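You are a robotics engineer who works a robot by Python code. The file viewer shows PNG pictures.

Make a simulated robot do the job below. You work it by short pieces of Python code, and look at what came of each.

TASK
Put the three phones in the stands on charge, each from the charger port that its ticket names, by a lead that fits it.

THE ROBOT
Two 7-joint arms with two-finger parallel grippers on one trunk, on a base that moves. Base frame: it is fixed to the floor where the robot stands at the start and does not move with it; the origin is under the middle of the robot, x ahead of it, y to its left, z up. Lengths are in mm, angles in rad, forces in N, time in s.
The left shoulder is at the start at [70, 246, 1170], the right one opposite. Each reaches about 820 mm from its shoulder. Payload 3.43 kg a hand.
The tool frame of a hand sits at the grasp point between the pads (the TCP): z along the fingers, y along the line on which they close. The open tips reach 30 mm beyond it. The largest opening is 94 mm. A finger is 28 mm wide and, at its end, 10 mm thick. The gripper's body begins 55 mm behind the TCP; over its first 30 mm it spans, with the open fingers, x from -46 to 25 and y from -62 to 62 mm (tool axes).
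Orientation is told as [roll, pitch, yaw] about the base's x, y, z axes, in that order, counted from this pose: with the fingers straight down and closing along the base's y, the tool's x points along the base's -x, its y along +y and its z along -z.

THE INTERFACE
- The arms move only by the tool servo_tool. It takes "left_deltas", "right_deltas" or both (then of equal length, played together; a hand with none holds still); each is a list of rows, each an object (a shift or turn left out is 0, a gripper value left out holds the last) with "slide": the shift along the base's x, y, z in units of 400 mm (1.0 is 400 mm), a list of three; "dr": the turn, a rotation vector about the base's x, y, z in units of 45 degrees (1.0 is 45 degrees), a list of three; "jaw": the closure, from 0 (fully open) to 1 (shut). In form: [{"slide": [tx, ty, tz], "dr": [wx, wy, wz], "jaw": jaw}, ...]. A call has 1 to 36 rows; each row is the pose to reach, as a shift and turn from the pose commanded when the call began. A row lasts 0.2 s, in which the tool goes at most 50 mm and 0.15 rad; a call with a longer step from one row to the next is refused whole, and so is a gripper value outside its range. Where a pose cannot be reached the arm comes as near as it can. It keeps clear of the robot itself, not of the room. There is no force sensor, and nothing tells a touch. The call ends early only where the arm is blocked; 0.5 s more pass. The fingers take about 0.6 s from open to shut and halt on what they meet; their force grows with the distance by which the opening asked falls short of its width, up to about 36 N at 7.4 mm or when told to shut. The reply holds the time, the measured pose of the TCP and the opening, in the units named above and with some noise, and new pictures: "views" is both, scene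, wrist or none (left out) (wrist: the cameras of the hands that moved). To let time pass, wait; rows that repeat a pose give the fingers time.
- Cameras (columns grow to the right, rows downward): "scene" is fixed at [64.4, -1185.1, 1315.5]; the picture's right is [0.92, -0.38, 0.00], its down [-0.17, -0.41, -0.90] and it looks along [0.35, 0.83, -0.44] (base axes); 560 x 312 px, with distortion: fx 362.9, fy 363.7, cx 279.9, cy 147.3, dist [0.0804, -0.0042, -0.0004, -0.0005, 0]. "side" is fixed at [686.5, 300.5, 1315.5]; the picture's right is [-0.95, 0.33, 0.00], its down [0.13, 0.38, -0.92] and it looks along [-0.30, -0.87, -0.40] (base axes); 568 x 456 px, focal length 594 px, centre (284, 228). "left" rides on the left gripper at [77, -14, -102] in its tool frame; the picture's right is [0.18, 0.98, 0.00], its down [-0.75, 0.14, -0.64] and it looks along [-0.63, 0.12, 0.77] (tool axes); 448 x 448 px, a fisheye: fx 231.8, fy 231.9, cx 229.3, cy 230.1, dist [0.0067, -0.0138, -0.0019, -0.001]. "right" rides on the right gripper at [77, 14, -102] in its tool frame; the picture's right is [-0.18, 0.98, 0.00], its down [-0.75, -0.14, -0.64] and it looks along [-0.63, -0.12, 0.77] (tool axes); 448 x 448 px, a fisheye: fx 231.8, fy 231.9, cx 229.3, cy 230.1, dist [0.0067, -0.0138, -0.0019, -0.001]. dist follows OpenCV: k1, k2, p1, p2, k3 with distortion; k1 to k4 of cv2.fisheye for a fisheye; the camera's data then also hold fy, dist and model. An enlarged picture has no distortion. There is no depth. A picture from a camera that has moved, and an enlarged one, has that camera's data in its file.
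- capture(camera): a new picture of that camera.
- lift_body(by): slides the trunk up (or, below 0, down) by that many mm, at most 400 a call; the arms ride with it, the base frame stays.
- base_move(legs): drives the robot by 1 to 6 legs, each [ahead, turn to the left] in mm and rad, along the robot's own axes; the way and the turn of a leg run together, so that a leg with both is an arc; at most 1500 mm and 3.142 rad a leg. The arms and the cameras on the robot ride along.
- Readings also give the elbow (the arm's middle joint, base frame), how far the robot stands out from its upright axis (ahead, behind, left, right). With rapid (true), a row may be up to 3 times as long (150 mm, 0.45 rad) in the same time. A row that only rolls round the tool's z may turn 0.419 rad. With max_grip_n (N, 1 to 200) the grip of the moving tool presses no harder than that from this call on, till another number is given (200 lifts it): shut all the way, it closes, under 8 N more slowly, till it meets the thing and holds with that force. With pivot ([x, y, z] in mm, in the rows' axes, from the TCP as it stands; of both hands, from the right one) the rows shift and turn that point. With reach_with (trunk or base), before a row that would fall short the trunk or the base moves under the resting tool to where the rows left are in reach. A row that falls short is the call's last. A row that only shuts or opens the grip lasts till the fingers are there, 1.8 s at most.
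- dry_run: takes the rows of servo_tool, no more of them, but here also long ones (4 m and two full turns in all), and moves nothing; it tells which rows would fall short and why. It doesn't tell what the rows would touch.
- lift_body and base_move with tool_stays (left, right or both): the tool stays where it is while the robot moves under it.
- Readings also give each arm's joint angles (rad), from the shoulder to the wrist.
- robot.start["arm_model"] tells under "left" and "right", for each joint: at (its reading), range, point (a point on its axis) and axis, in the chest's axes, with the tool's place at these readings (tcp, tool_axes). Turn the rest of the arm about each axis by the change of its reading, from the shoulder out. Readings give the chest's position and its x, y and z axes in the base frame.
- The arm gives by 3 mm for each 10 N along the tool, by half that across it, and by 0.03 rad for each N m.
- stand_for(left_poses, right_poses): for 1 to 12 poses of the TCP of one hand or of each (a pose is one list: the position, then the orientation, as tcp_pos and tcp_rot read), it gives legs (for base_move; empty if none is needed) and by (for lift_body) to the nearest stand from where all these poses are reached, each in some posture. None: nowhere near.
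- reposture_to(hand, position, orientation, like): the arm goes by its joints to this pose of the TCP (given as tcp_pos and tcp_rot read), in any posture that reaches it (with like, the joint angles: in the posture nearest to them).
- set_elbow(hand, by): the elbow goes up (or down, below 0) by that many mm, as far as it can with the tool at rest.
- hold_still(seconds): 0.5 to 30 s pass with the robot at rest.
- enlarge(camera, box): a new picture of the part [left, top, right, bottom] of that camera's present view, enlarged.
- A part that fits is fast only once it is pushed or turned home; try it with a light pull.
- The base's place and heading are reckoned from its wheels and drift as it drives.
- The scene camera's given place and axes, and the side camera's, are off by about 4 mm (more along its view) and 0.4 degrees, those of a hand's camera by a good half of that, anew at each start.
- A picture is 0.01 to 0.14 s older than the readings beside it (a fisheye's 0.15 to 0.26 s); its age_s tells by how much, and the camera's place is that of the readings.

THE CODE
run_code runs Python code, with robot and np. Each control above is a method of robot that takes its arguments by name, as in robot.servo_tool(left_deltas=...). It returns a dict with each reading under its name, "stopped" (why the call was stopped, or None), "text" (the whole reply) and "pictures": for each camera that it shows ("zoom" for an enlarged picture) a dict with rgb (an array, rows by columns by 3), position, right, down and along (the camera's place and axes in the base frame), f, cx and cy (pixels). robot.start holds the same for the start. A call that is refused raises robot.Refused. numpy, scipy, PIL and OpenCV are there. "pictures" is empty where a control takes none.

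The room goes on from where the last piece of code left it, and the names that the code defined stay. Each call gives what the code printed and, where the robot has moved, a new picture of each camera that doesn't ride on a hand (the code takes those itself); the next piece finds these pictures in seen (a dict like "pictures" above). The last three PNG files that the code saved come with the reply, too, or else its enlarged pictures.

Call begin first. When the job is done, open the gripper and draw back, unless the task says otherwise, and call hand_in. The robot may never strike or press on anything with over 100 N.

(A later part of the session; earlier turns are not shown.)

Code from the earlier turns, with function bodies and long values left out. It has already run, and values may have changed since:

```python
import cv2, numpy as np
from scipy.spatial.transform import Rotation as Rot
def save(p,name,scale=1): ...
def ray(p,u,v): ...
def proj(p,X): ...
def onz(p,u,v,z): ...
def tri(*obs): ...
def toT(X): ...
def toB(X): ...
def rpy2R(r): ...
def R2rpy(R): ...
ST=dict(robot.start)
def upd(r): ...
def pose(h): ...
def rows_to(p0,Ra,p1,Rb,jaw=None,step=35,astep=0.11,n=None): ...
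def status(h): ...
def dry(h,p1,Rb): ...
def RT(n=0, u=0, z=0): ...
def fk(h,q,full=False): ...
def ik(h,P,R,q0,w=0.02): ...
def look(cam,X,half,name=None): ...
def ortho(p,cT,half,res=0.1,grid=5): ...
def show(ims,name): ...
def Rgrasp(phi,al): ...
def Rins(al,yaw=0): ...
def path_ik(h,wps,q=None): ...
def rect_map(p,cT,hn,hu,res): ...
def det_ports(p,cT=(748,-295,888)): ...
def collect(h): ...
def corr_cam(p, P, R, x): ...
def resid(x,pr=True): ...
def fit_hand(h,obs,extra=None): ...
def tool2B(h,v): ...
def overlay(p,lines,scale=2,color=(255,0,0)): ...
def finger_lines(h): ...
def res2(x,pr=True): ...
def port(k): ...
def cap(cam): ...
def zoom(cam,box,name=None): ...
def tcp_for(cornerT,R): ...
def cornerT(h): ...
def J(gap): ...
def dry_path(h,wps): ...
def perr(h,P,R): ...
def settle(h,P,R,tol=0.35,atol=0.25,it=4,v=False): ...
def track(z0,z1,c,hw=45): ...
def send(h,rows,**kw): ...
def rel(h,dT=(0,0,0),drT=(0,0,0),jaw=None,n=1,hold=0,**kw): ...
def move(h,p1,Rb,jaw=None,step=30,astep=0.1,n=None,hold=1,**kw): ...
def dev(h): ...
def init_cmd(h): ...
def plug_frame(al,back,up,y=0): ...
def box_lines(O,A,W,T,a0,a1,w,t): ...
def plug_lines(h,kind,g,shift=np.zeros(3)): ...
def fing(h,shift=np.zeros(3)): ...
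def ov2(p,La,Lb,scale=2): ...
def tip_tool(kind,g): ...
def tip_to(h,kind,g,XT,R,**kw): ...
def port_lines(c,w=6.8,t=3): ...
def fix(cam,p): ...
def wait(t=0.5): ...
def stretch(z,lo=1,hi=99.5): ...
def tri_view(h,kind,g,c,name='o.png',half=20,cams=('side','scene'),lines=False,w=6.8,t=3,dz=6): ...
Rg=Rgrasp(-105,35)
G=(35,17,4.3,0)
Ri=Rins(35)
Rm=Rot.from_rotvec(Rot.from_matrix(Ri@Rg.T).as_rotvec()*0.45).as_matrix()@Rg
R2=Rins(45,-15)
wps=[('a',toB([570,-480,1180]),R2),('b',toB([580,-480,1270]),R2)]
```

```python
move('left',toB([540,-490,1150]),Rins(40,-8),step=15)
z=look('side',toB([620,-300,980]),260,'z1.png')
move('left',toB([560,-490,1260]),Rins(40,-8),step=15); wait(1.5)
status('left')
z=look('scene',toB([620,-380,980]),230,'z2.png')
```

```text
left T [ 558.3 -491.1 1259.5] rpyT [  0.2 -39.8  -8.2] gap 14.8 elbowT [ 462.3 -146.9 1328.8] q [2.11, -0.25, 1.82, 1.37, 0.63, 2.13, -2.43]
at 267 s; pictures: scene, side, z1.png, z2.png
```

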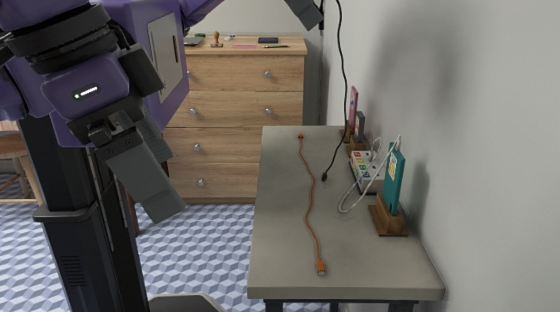

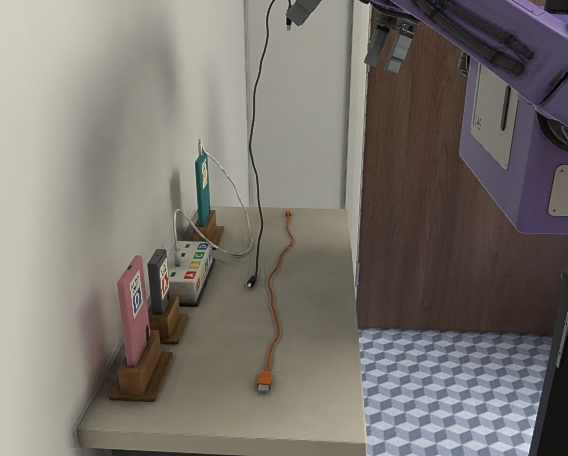

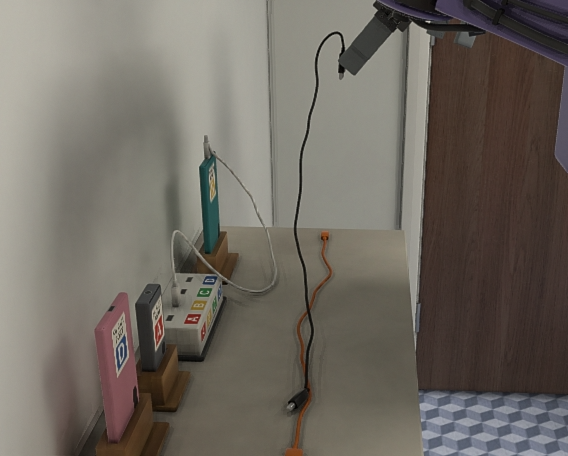

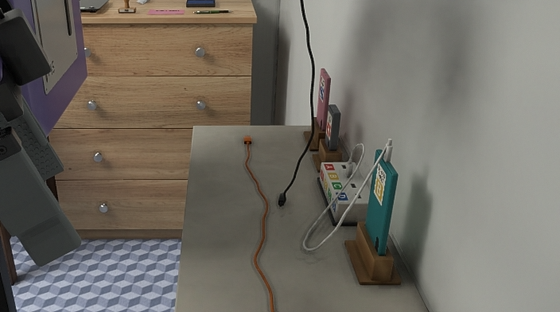

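```python
move('left',toB([545,-490,1300]),Rins(40,-8),step=8); wait(1)
z=look('side',toB([620,-400,930]),150,'z1.png')
move('left',toB([540,-490,1335]),Rins(40,-8),step=6); wait(2)
status('left')
z=look('side',toB([620,-400,930]),150,'z2.png')
z=look('scene',toB([620,-420,930]),150,'z3.png')
```

```text
left T [ 539.5 -490.5 1336.4] rpyT [  0.2 -39.8  -8.2] gap 14.8 elbowT [ 386.7 -147.6 1410.2] q [2.52, -0.24, 1.64, 1.19, 1.2, 1.91, -2.43]
at 277 s; pictures: scene, side, z1.png, z2.png, z3.png
```

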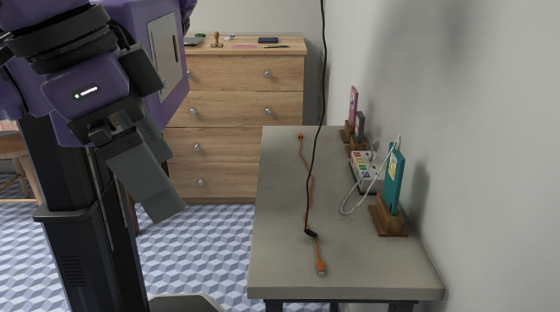

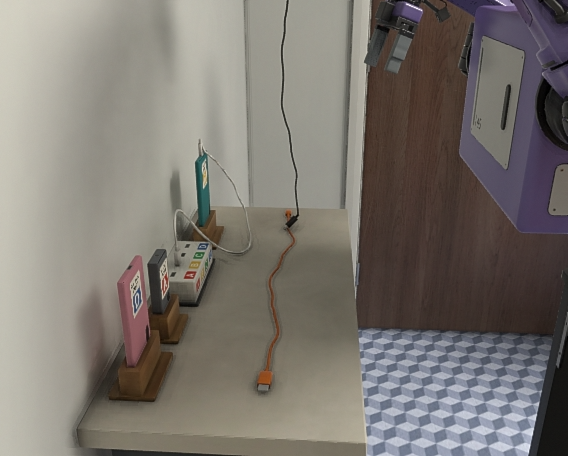

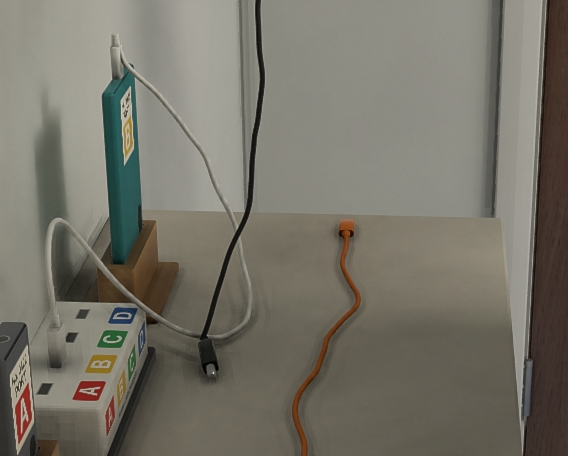

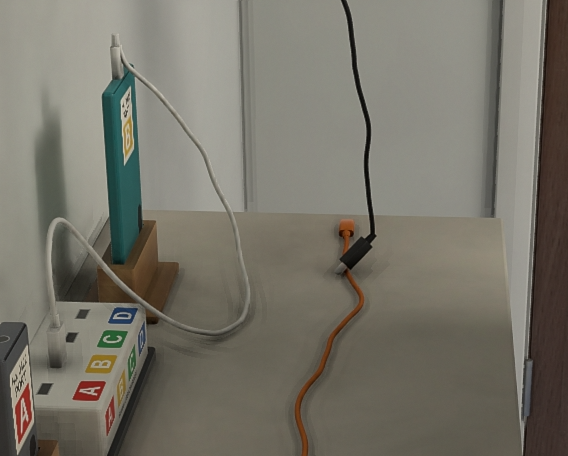

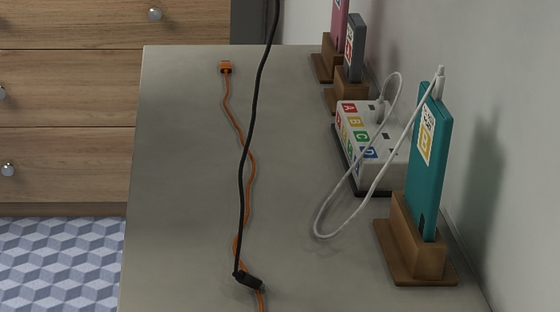

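```python
move('left',toB([500,-440,1325]),Rins(40,-8),step=8); wait(1)
z=look('scene',toB([600,-420,930]),190,'z1.png')
move('left',toB([500,-330,1260]),Rins(38,-4),step=10); wait(1)
z=look('scene',toB([600,-420,930]),190,'z2.png')
move('left',toB([530,-240,1150]),Ri,step=10); wait(1)
z=look('scene',toB([600,-420,930]),190,'z3.png')
status('left')
```

```text
left T [ 531.8 -240.1 1149.4] rpyT [ -0.1 -34.8   0. ] gap 14.8 elbowT [ 427.3   94.9 1341.3] q [2.25, 0.61, 1.48, 2.35, 1.02, 1.79, -1.98]
at 292 s; pictures: scene, side, z1.png, z2.png, z3.png
```

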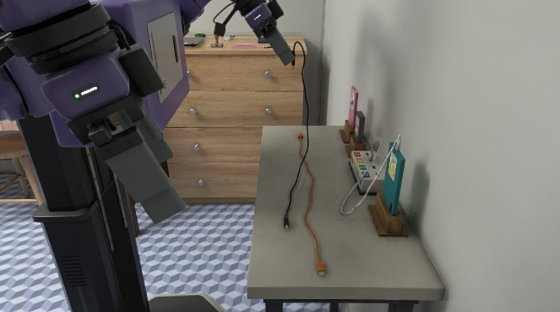

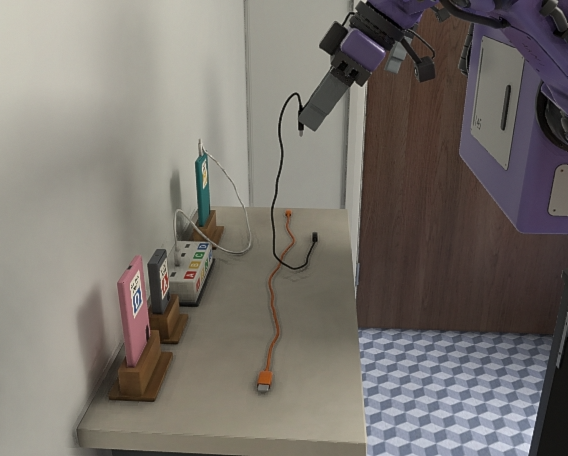

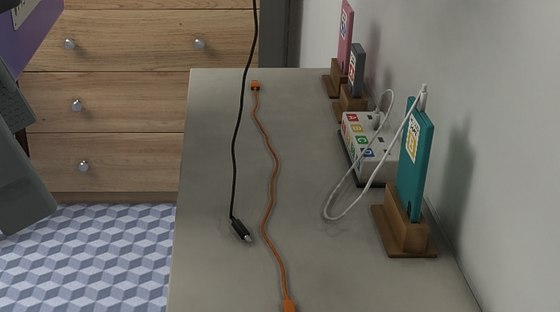

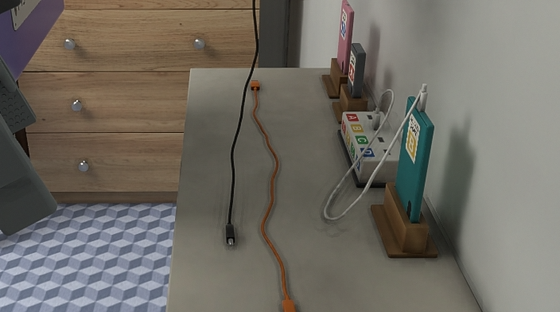

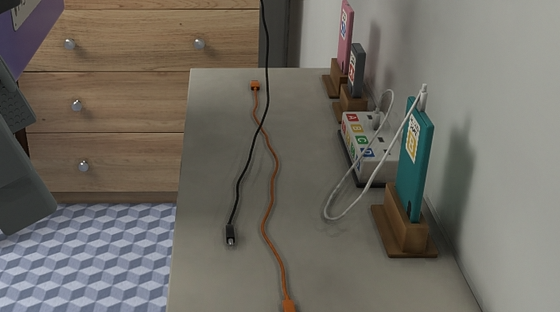

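```python
move('left',toB([620,-170,1110]),Ri,step=10); wait(0.5)
z=look('side',toB([660,-280,980]),170,'z1.png')
move('left',toB([700,-215,1080]),Ri,step=10); wait(1)
z=look('side',toB([660,-280,980]),170,'z2.png')
z=look('scene',toB([640,-350,960]),190,'z3.png')
status('left')
```

```text
left T [ 700.4 -214.8 1080.8] rpyT [ -0.1 -34.8   0. ] gap 14.8 elbowT [ 460.4   92.1 1284.8] q [2.01, 0.6, 1.26, 1.95, 0.86, 1.48, -2.16]
at 300 s; pictures: scene, side, z1.png, z2.png, z3.png
```

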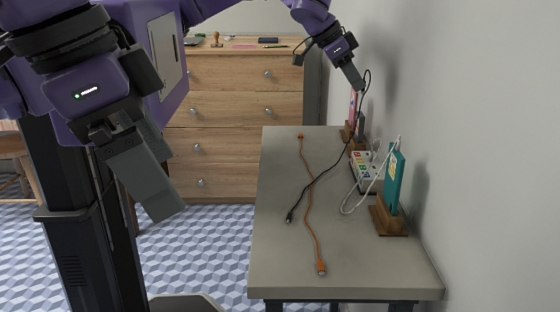

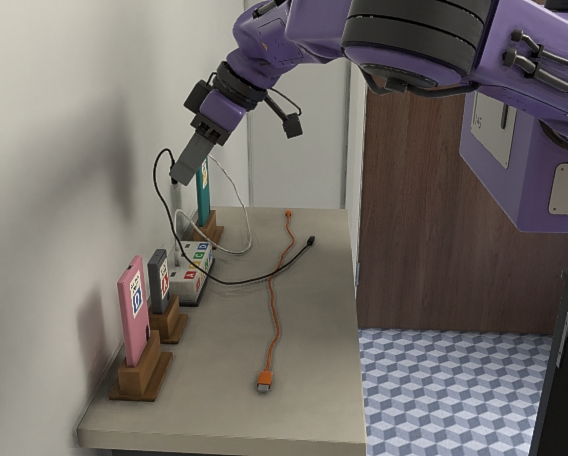

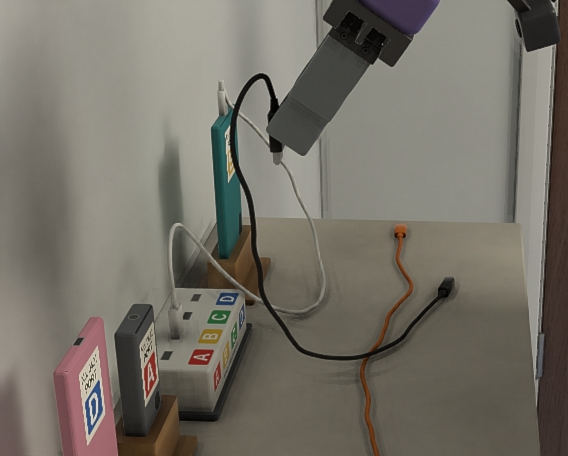

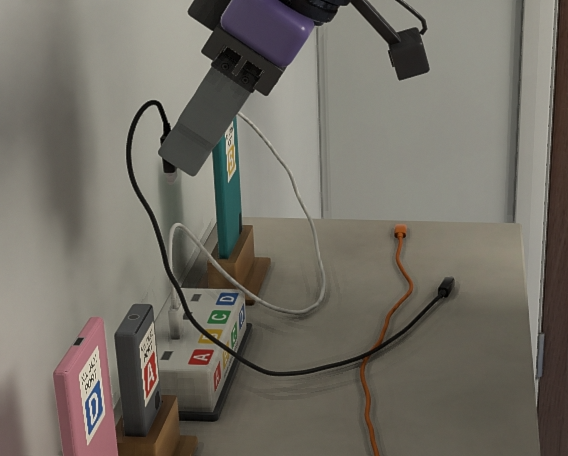

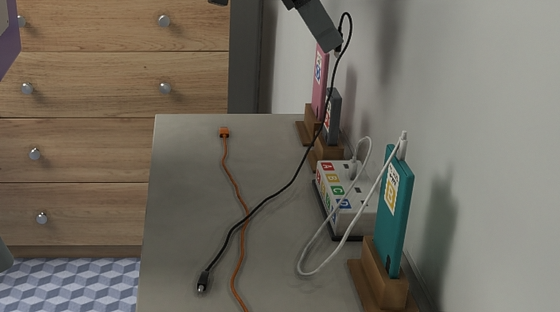

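```python
p=cap('left'); save(p,'l.png',2)
zs=look('side',toB([660,-280,980]),170); zc=look('scene',toB([640,-350,960]),190)
def tri_curve(pa,A,pb,Bp):
    Bp=np.array(Bp,float); t=np.linspace(0,len(Bp)-1,200); Bi=np.stack([np.interp(t,range(len(Bp)),Bp[:,i]) for i in(0,1)],1)
    for a in A:
        r=[tri((pa,*a),(pb,*b)) for b in Bi]; i=int(np.argmin([x[1][0] for x in r])); print(a,toT(r[i][0]),r[i][1])
tri_curve(zs,[(150,102),(129,150),(150,215),(168,275),(200,325),(265,371),(365,355),(445,288)],zc,[(345,13),(351,25),(342,50),(333,70),(329,115),(312,150),(292,183),(245,217),(222,250),(203,280)])
```

```text
(150, 102) [ 732.4 -205.5 1096.5] [0.2, 0.2]
(129, 150) [ 744.5 -188.4 1069.5] [0.3, 0.3]
(150, 215) [ 733.4 -186.  1025.2] [0.2, 0.2]
(168, 275) [ 727.1 -196.1  977.4] [0.3, 0.3]
(200, 325) [ 712.6 -217.   929.4] [0.2, 0.2]
(265, 371) [ 673.8 -252.8  873.7] [0.1, 0.1]
(365, 355) [ 603.4 -316.8  855.7] [0.4, 0.4]
(445, 288) [ 541.6 -452.8  854.3] [1.0, 1.0]
at 300 s; pictures: l.png
```

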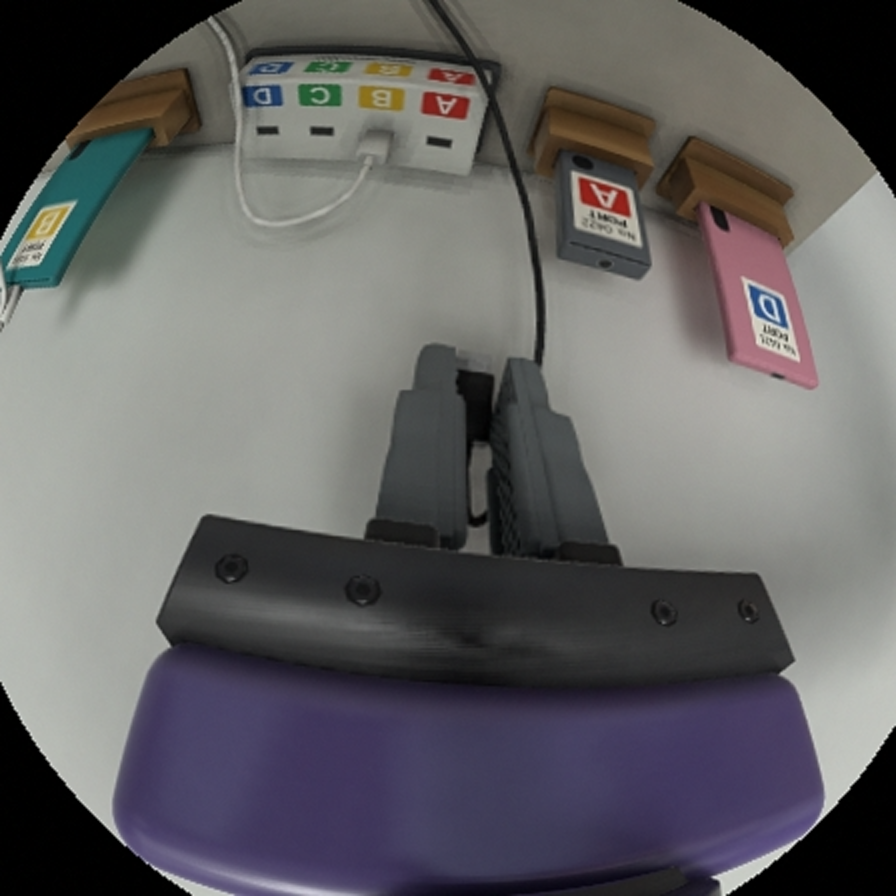

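```python
A_=port('A')
tip_to('left','A',G,A_+[-18,-3,90],Ri,step=8); wait(0.5)
z=look('side',toB([680,-250,940]),130,'z1.png')
tip_to('left','A',G,A_+[-8,0,40],Ri,step=8); wait(0.5)
z=look('side',toB([680,-250,940]),130,'z2.png')
p=cap('left'); save(p,'l.png',2)
```

```text
tip read [ 728.3 -245.1  980.8] dev ([-0.4, 0.4, 0.7], [-0.0, 0.2, 0.0]) gap 14.8
tip read [ 738.9 -242.3  931.2] dev ([0.1, 0.2, 1.1], [-0.0, 0.2, -0.0]) gap 14.8
at 305 s; pictures: scene, side, z1.png, z2.png, l.png
```

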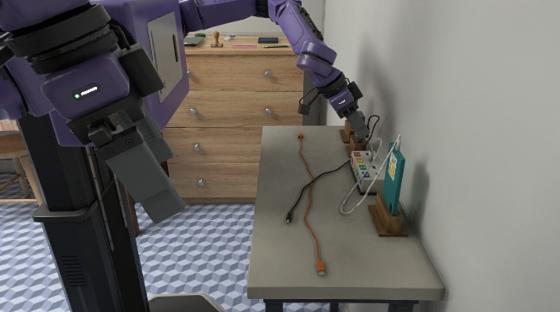

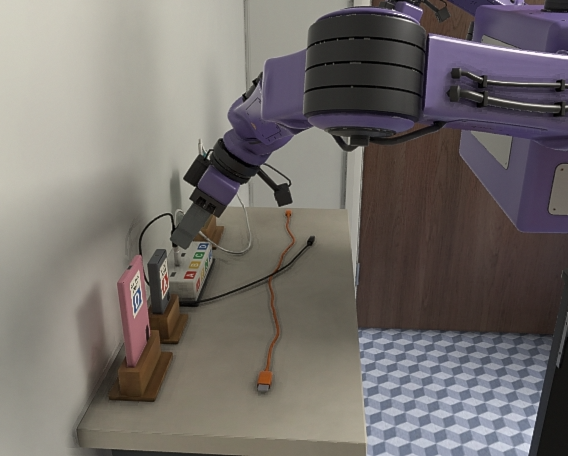

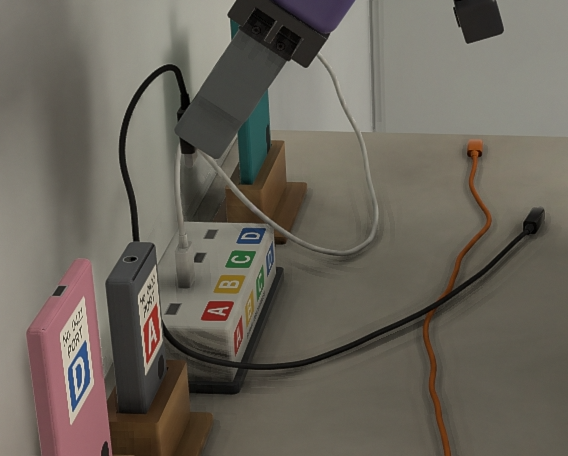

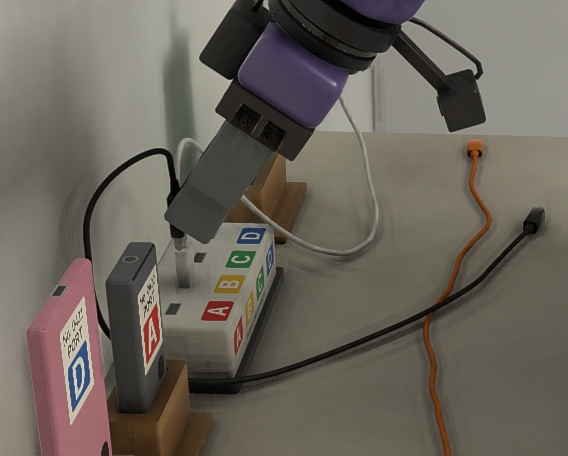

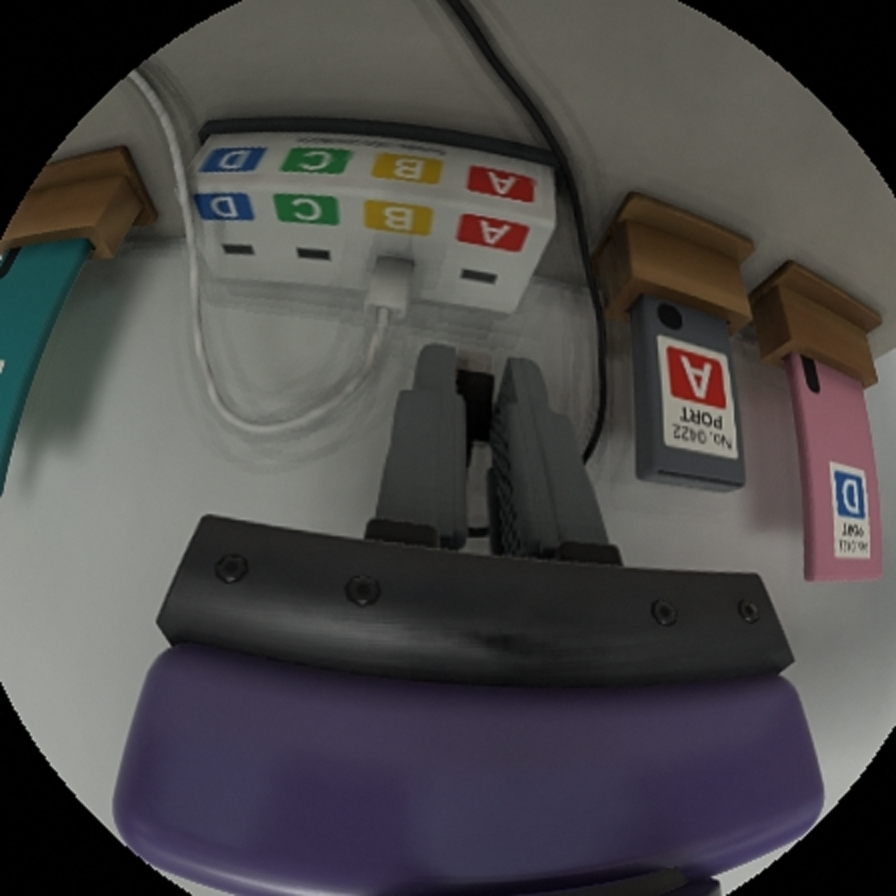

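```python
tip_to('left','A',G,A_+[-1,0,18],Ri,step=6)
tip_to('left','A',G,A_+[-0.5,0,6],Ri,step=5)
Z=tri_view('left','A',G,A_,'o1.png',half=22,dz=8)
Z=tri_view('left','A',G,A_,'o2.png',half=22,dz=8,lines=True)
```

```text
tip read [ 745.4 -241.4  908.7] dev ([-0.3, 1.2, 0.6], [-0.0, 0.2, -0.1]) gap 14.8
tip read [ 745.7 -241.8  895.7] dev ([-0.5, 0.7, -0.4], [-0.0, 0.2, -0.0]) gap 14.8
at 308 s; pictures: scene, side, o1.png, o2.png
```

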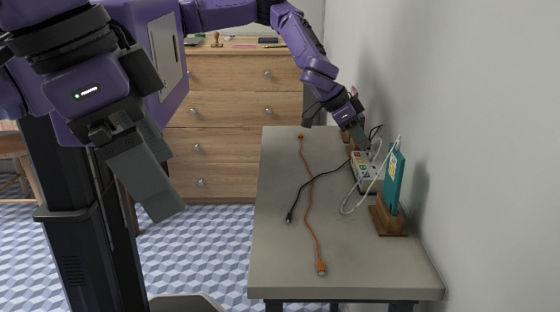

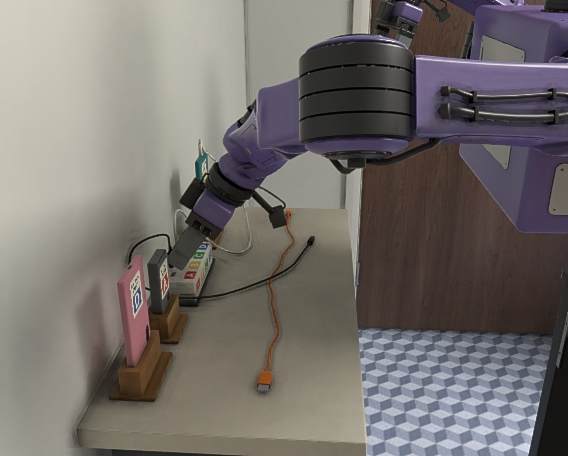

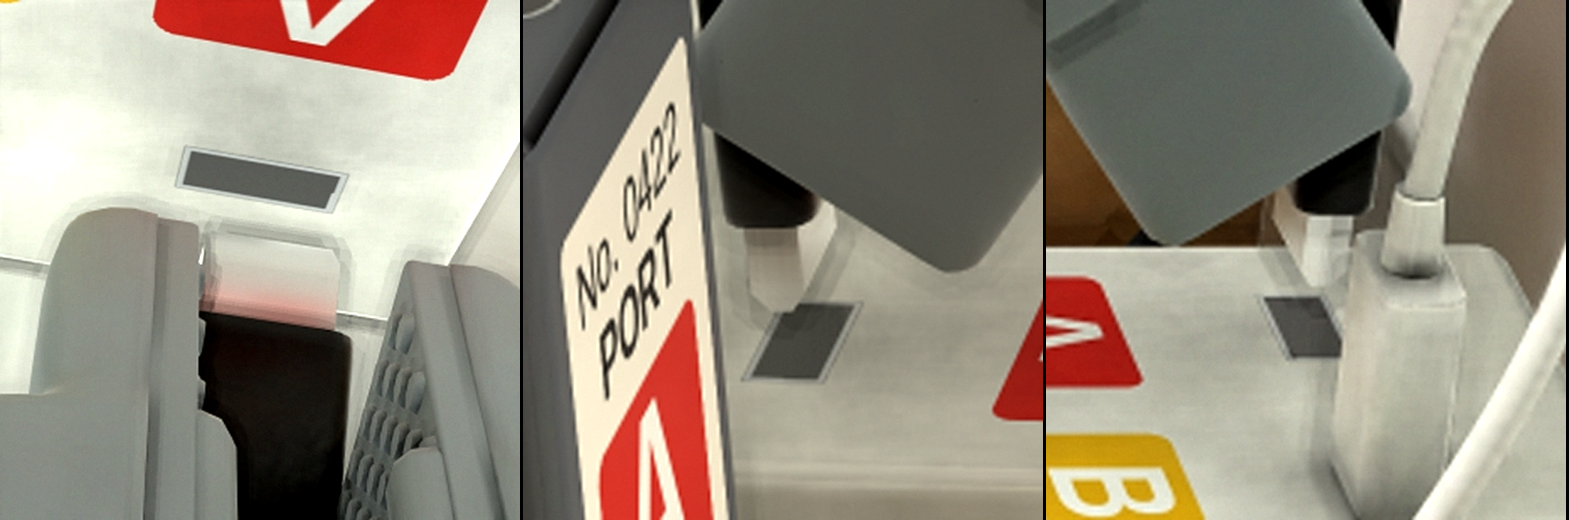

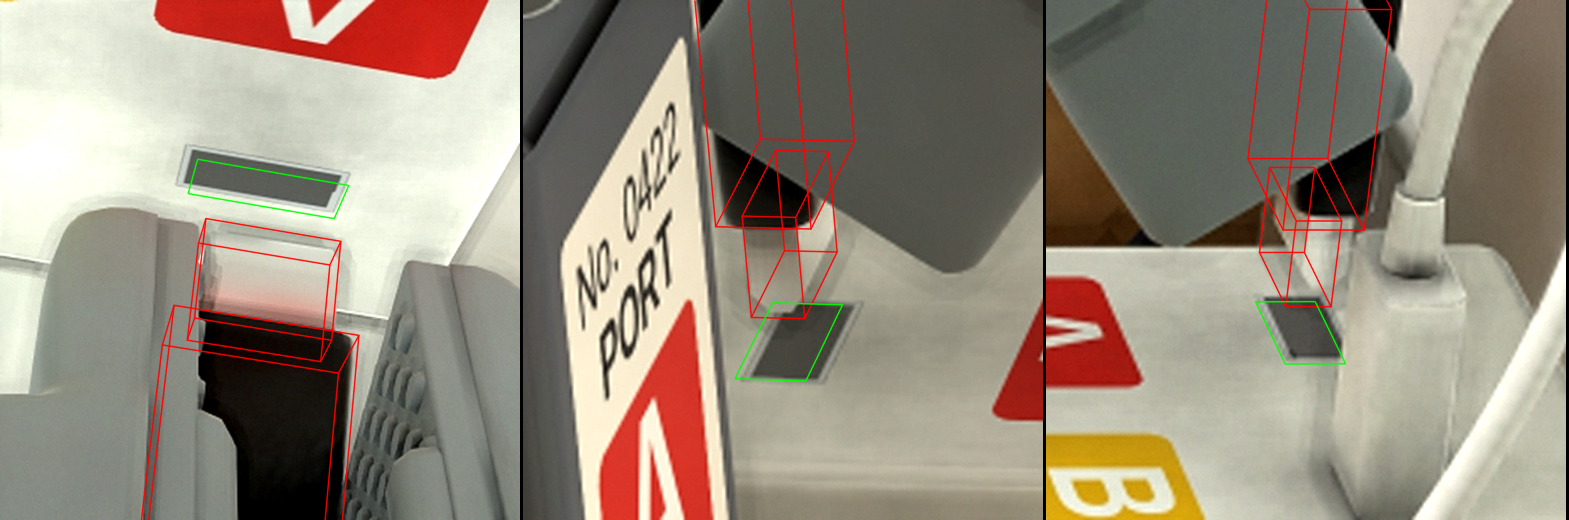

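```python
off=np.array([-0.5,-1.4,0])
tip_to('left','A',G,A_+off+[0,0,1.5],Ri,n=2)
Z=tri_view('left','A',G,A_,'o1.png',half=18,dz=5)
```

```text
tip read [ 746.  -243.   893.1] dev ([-0.2, 0.9, 1.5], [-0.0, 0.2, -0.0]) gap 14.8
at 309 s; pictures: scene, side, o1.png
```

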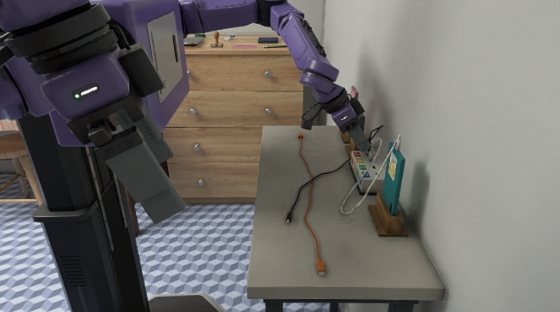

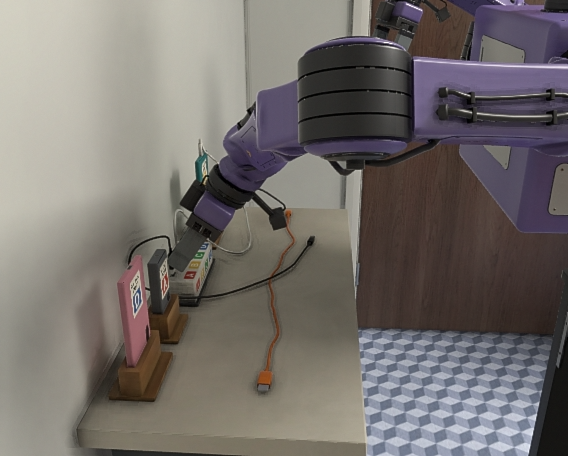

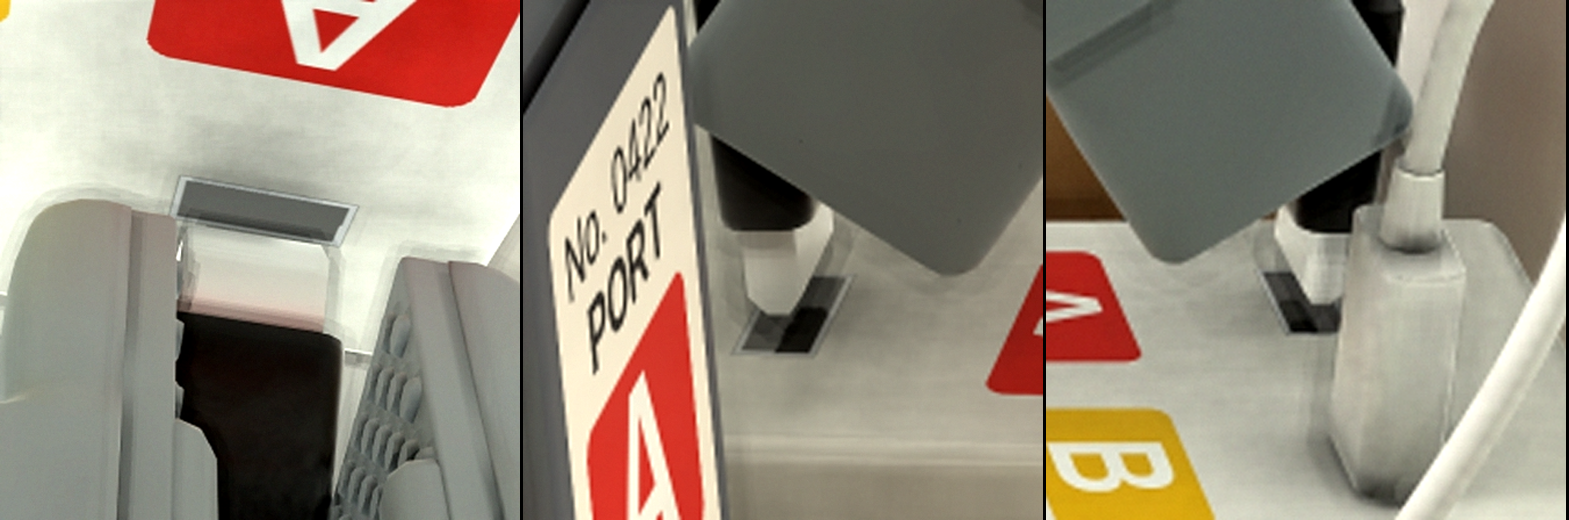

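```python
off=np.array([-0.6,-1.3,0])
for dz in (-1.5,-4.5,-7.5):
    tip_to('left','A',G,A_+off+[0,0,dz],Ri,n=2)
Z=tri_view('left','A',G,A_,'o1.png',half=18,dz=5)
```

```text
tip read [ 747.1 -244.   889.7] dev ([1.0, -0.1, 1.1], [-0.0, 0.2, -0.1]) gap 14.8
tip read [ 745.6 -244.8  887.7] dev ([-0.7, -0.9, 2.0], [-0.1, -0.1, -0.2]) gap 14.8
tip read [ 746.1 -243.8  886.8] dev ([-0.2, 0.0, 4.1], [-0.0, -0.1, -0.1]) gap 14.8
at 312 s; pictures: scene, side, o1.png
```

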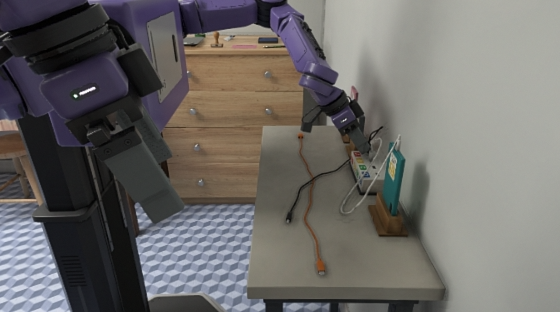

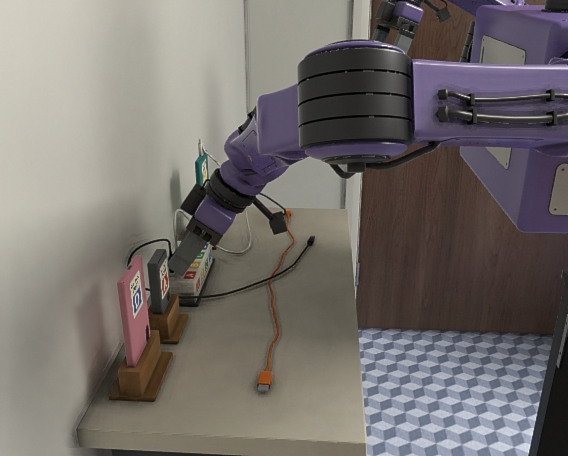

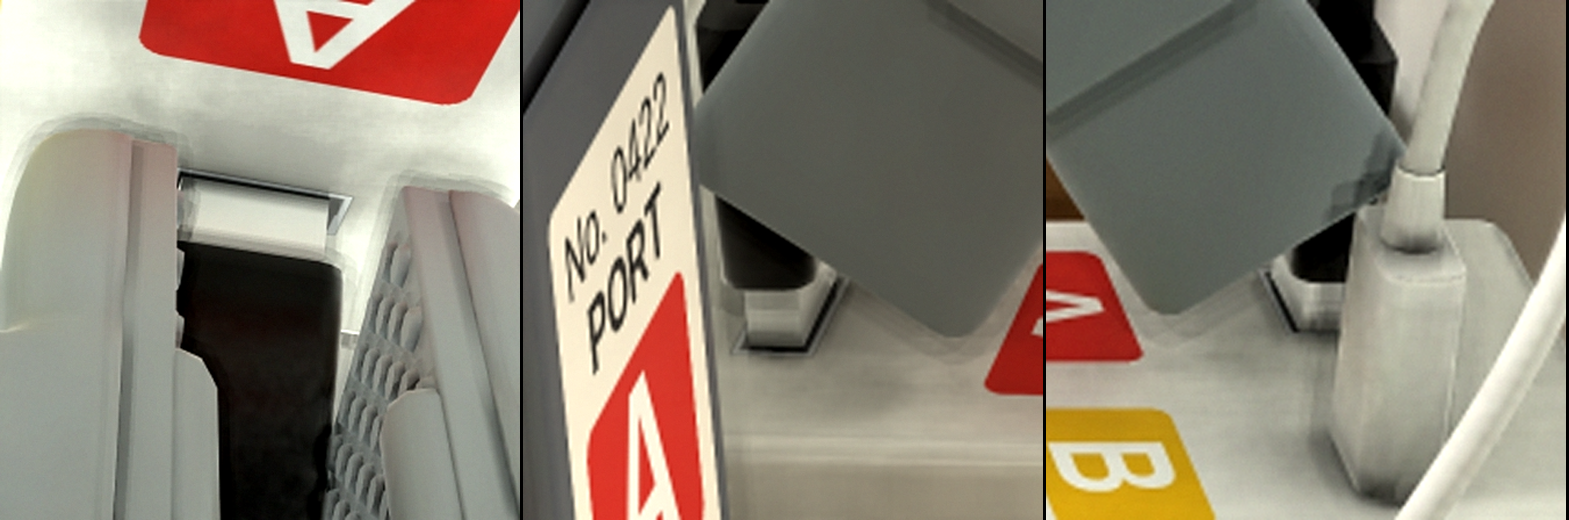

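```python
off=np.array([-1.0,-1.3,0])
for dz in (-10,-12.5,-15,-17):
    tip_to('left','A',G,A_+off+[0,0,dz],Ri,n=2)
Z=tri_view('left','A',G,A_,'o1.png',half=18,dz=5)
```

```text
tip read [ 747.  -243.2  885.6] dev ([0.8, 0.8, 5.2], [-0.3, -0.5, -0.1]) gap 14.8
tip read [ 746.7 -243.9  884.5] dev ([0.3, -0.1, 6.5], [-0.1, -0.7, 0.0]) gap 14.8
tip read [ 746.3 -243.7  880.6] dev ([0.1, 0.2, 5.2], [-0.1, -0.5, -0.0]) gap 14.8
tip read [ 746.4 -243.6  880.5] dev ([0.1, 0.2, 7.1], [-0.0, -0.6, 0.0]) gap 14.8
at 315 s; pictures: scene, side, o1.png
```

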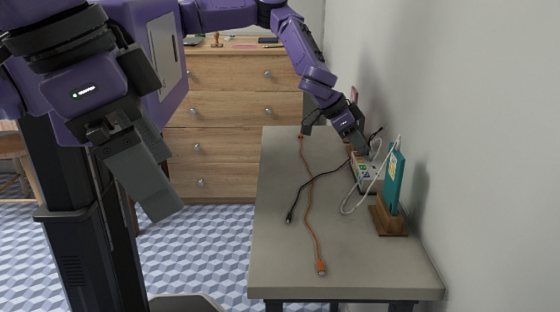

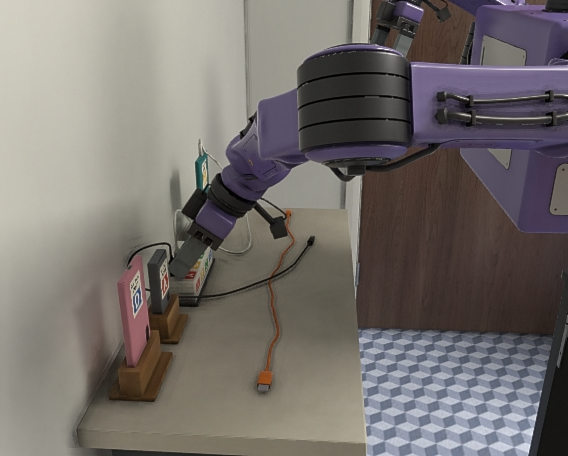

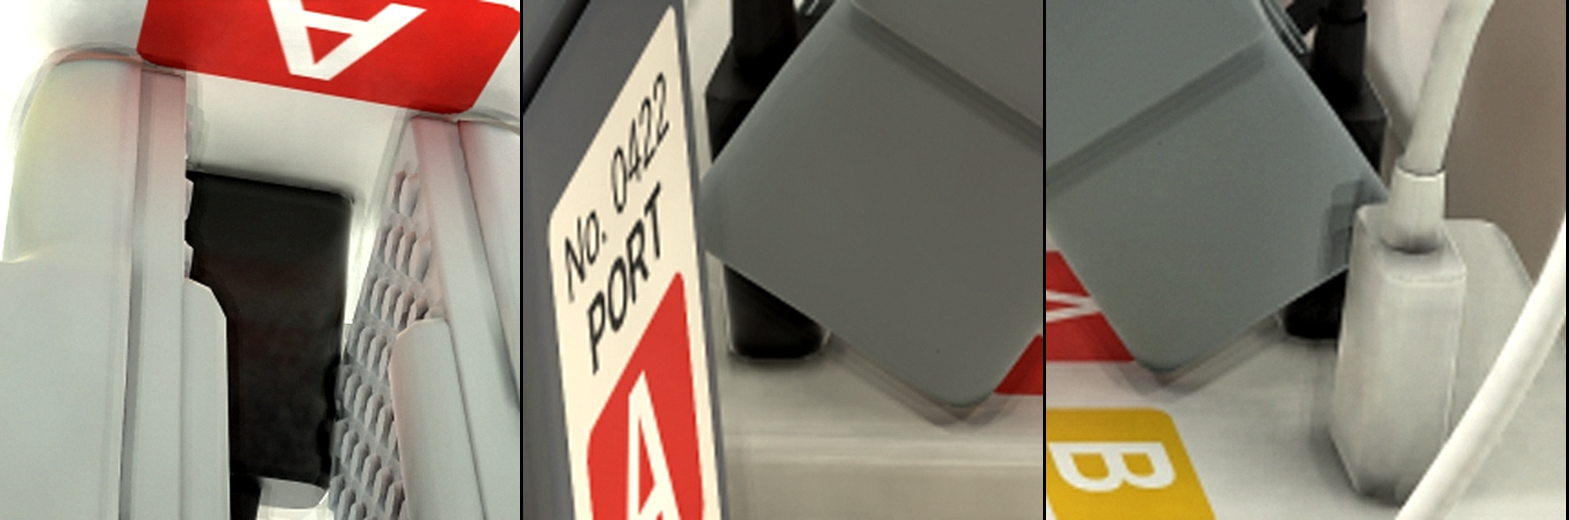

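```python
tip_to('left','A',G,A_+off+[0,0,-18.5],Ri,n=2)
tip_to('left','A',G,A_+off+[0,0,-10],Ri,n=3)
tip_to('left','A',G,A_+off+[0,0,-8],Ri,n=2)
Z=tri_view('left','A',G,A_,'o1.png',half=18,dz=5)
tip_to('left','A',G,A_+off+[0,0,-12.5],Ri,n=2)
tip_to('left','A',G,A_+off+[0,0,-10.5],Ri,n=1)
rel('left',jaw=J(22)); print(ST['left_finger_gap'])
rel('left',(-12,0,15),n=4)
rel('left',(-55,0,55),n=4,hold=1)
move('left',toB([630,-200,1080]),Rins(15),jaw=0)
move('left',toB([725,-150,1075]),Rins(0)); wait()
GR=np.array([741,-153.5,966.5]); PK=np.array([742,-48.5,1002.5])
g1=look('left',toB(GR),35)
move('left',toB([735,-50,1070]),Rins(0,15)); wait()
g2=look('left',toB(GR),35); p1=look('left',toB(PK),42)
status('left')
show([ortho(t,GR,25,0.1) for t in(g1,g2)]+[ortho(p1,PK,25,0.1)],'o2.png')
```

```text
tip read [ 746.4 -243.7  880.6] dev ([-0.0, 0.1, 8.6], [-0.0, -0.8, -0.1]) gap 14.8
tip read [ 745.9 -243.8  880.5] dev ([0.2, 0.2, 0.4], [-0.2, 0.2, -0.1]) gap 14.8
tip read [ 745.9 -243.6  882. ] dev ([0.4, 0.2, -0.0], [-0.0, 0.5, -0.1]) gap 14.8
tip read [ 744.7 -243.8  881.3] dev ([-1.1, 0.0, 3.6], [0.0, -0.0, 0.0]) gap 14.8
tip read [ 744.8 -243.9  881.2] dev ([-1.0, -0.1, 1.6], [0.0, 0.1, -0.1]) gap 14.8
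21.7
left T [ 735.2  -50.6 1068.3] rpyT [ 0.1  0.2 15. ] gap 94.0 elbowT [ 445.2  119.6 1270.2] q [1.98, 0.71, 1.18, 1.41, 1.32, 1.83, -2.84]
at 328 s; pictures: scene, side, o1.png, o2.png
```

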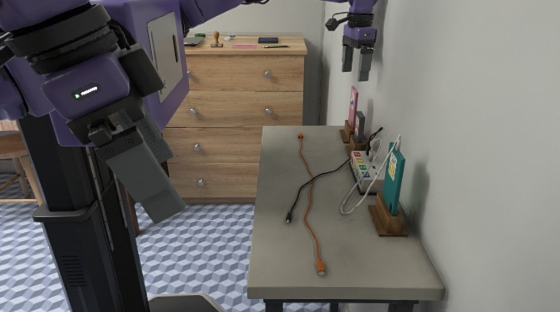

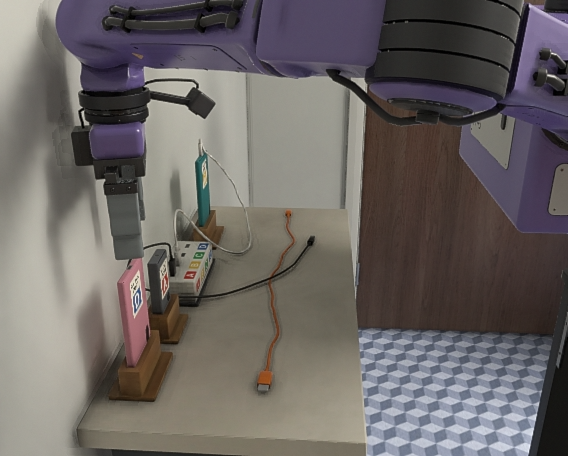

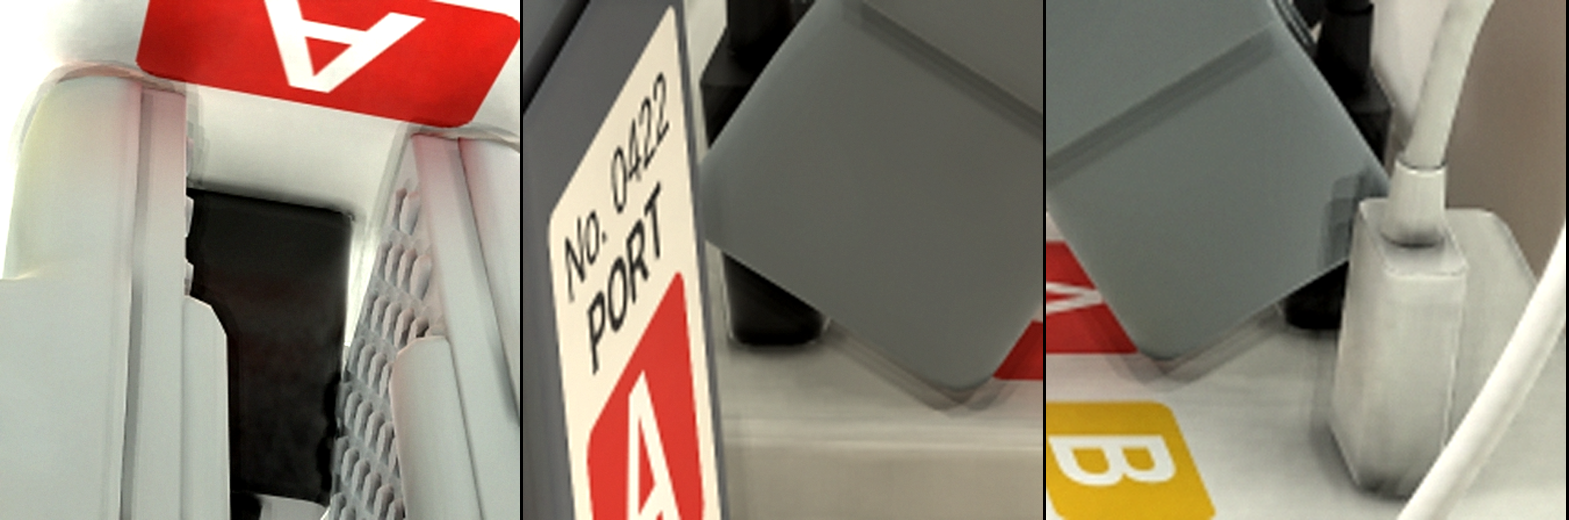

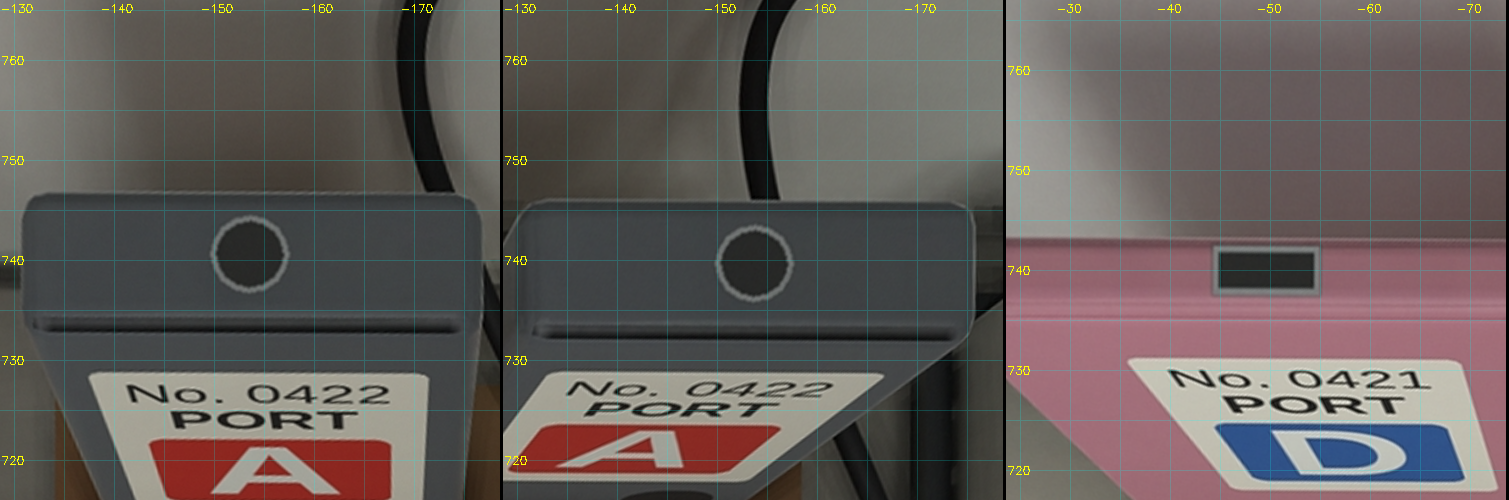

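```python
GR=np.array([740.2,-153.6,966.5]); PK=np.array([740,-49.6,1002.5])
move('left',toB([620,-120,1090]),Rins(10,15))
move('left',toB([570,-380,1060]),Rins(10,20)); wait()
cT=np.array([540,-460,859])
z=look('left',toB(cT),50); zc=look('scene',toB(cT),50)
show([ortho(stretch(z),cT,40,0.15),ortho(stretch(zc),cT,40,0.15)],'o.png')
save(zc,'z2.png')
```

```text
at 333 s; pictures: scene, side, o.png, z2.png
```

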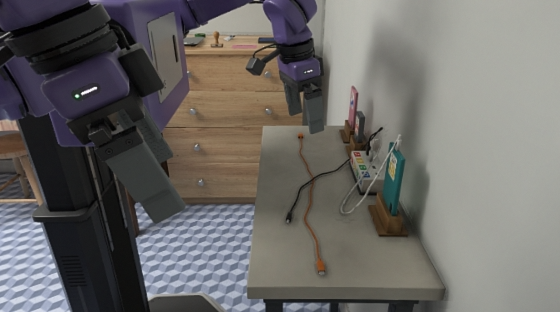

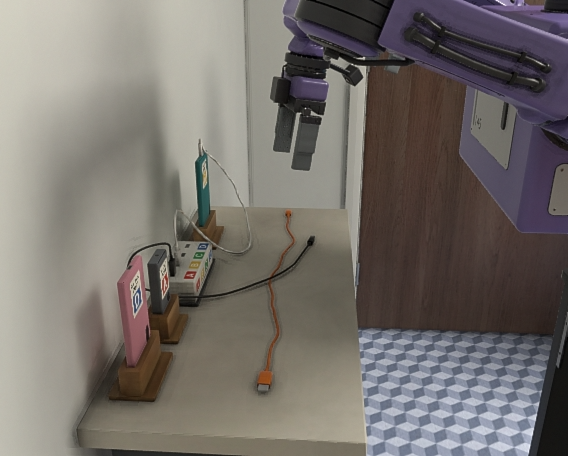

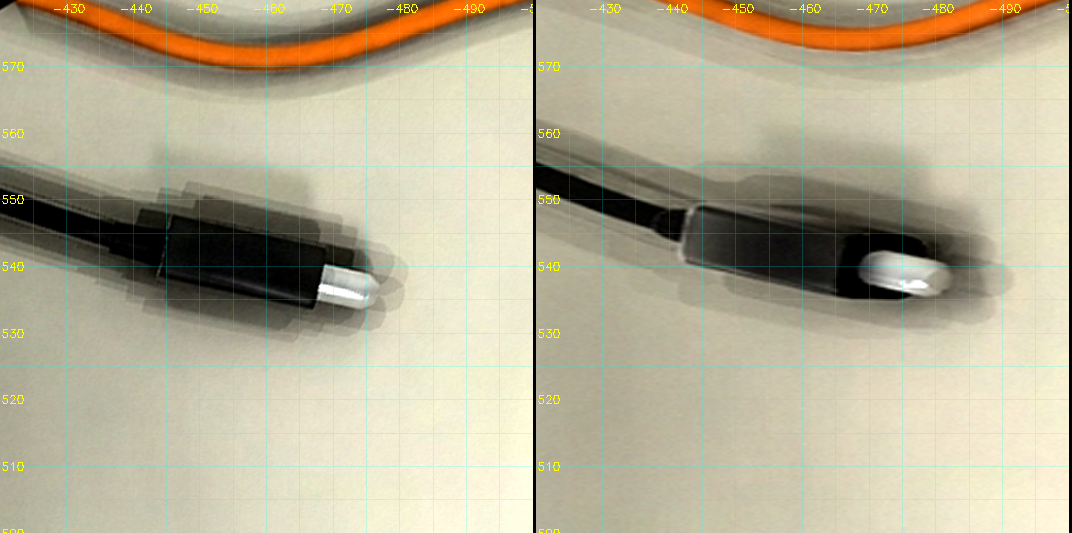

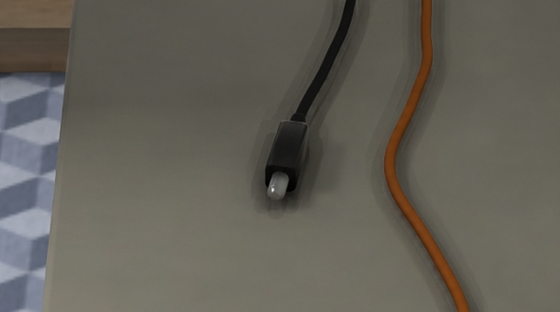

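```python
Rg=Rgrasp(-101,35)
wps=[('b',toB([545,-420,1000]),Rgrasp(-101,50)),('c',tcp_for([541,-453,900],Rg),Rg),('d',tcp_for([541,-453,850],Rg),Rg),('e',toB([620,-200,1030]),Rins(35)),('f',toB([720,-153,1010]),Rins(35))]
path_ik('left',wps)
for n,P,R in wps[:2]:
    move('left',P,R,jaw=J(26)); status('left')
move('left',tcp_for([540.5,-453,869],Rg),Rg,step=12); wait(); print(cornerT('left'),dev('left'))
z=look('left',toB([540,-460,858]),32,'z1.png')
show([ortho(stretch(z),np.array([540,-460,859]),26,0.1)],'o.png')
```

```text
left b err 0.0 [1.28, 0.35, 1.74, 1.85, 1.22, 1.23, -0.71] elbow [ 497.5   25.8 1107. ] wrist [ 568.3 -300.2 1145.6]
left c err 0.0 [0.97, 0.37, 1.77, 1.77, 1.3, 0.93, -0.91] elbow [ 461.3   31.5 1031.4] wrist [ 573.7 -284.8 1037.1]
left d err 0.0 [0.9, 0.36, 1.74, 1.68, 1.32, 0.87, -1.01] elbow [ 449.4   26.1 1012.1] wrist [ 573.7 -284.8  987.1]
left e err 0.0 [2.0, 0.7, 1.18, 2.27, 0.68, 1.52, -1.93] elbow [ 447.3  117.4 1274.6] wrist [ 511.  -200.1 1185.6]
left f err 0.0 [1.91, 0.74, 1.15, 1.96, 0.75, 1.3, -2.14] elbow [ 447.7  128.2 1249.2] wrist [ 611.  -153.1 1165.6]
left T [ 544.7 -421.  1002. ] rpyT [ 0.  40.3 79.1] gap 25.7 elbowT [ 497.4   26.3 1104.3] q [1.26, 0.36, 1.75, 1.86, 1.2, 1.24, -0.71]
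left T [ 543.4 -437.4  929. ] rpyT [ 0.5 55.2 79.3] gap 25.7 elbowT [ 461.5   32.  1030. ] q [0.96, 0.38, 1.77, 1.76, 1.31, 0.94, -0.92]
[ 541.3 -452.3  869.4] ([1.0, 0.8, 0.4], [-0.0, 0.4, -0.1])
at 339 s; pictures: scene, side, z1.png, o.png
```

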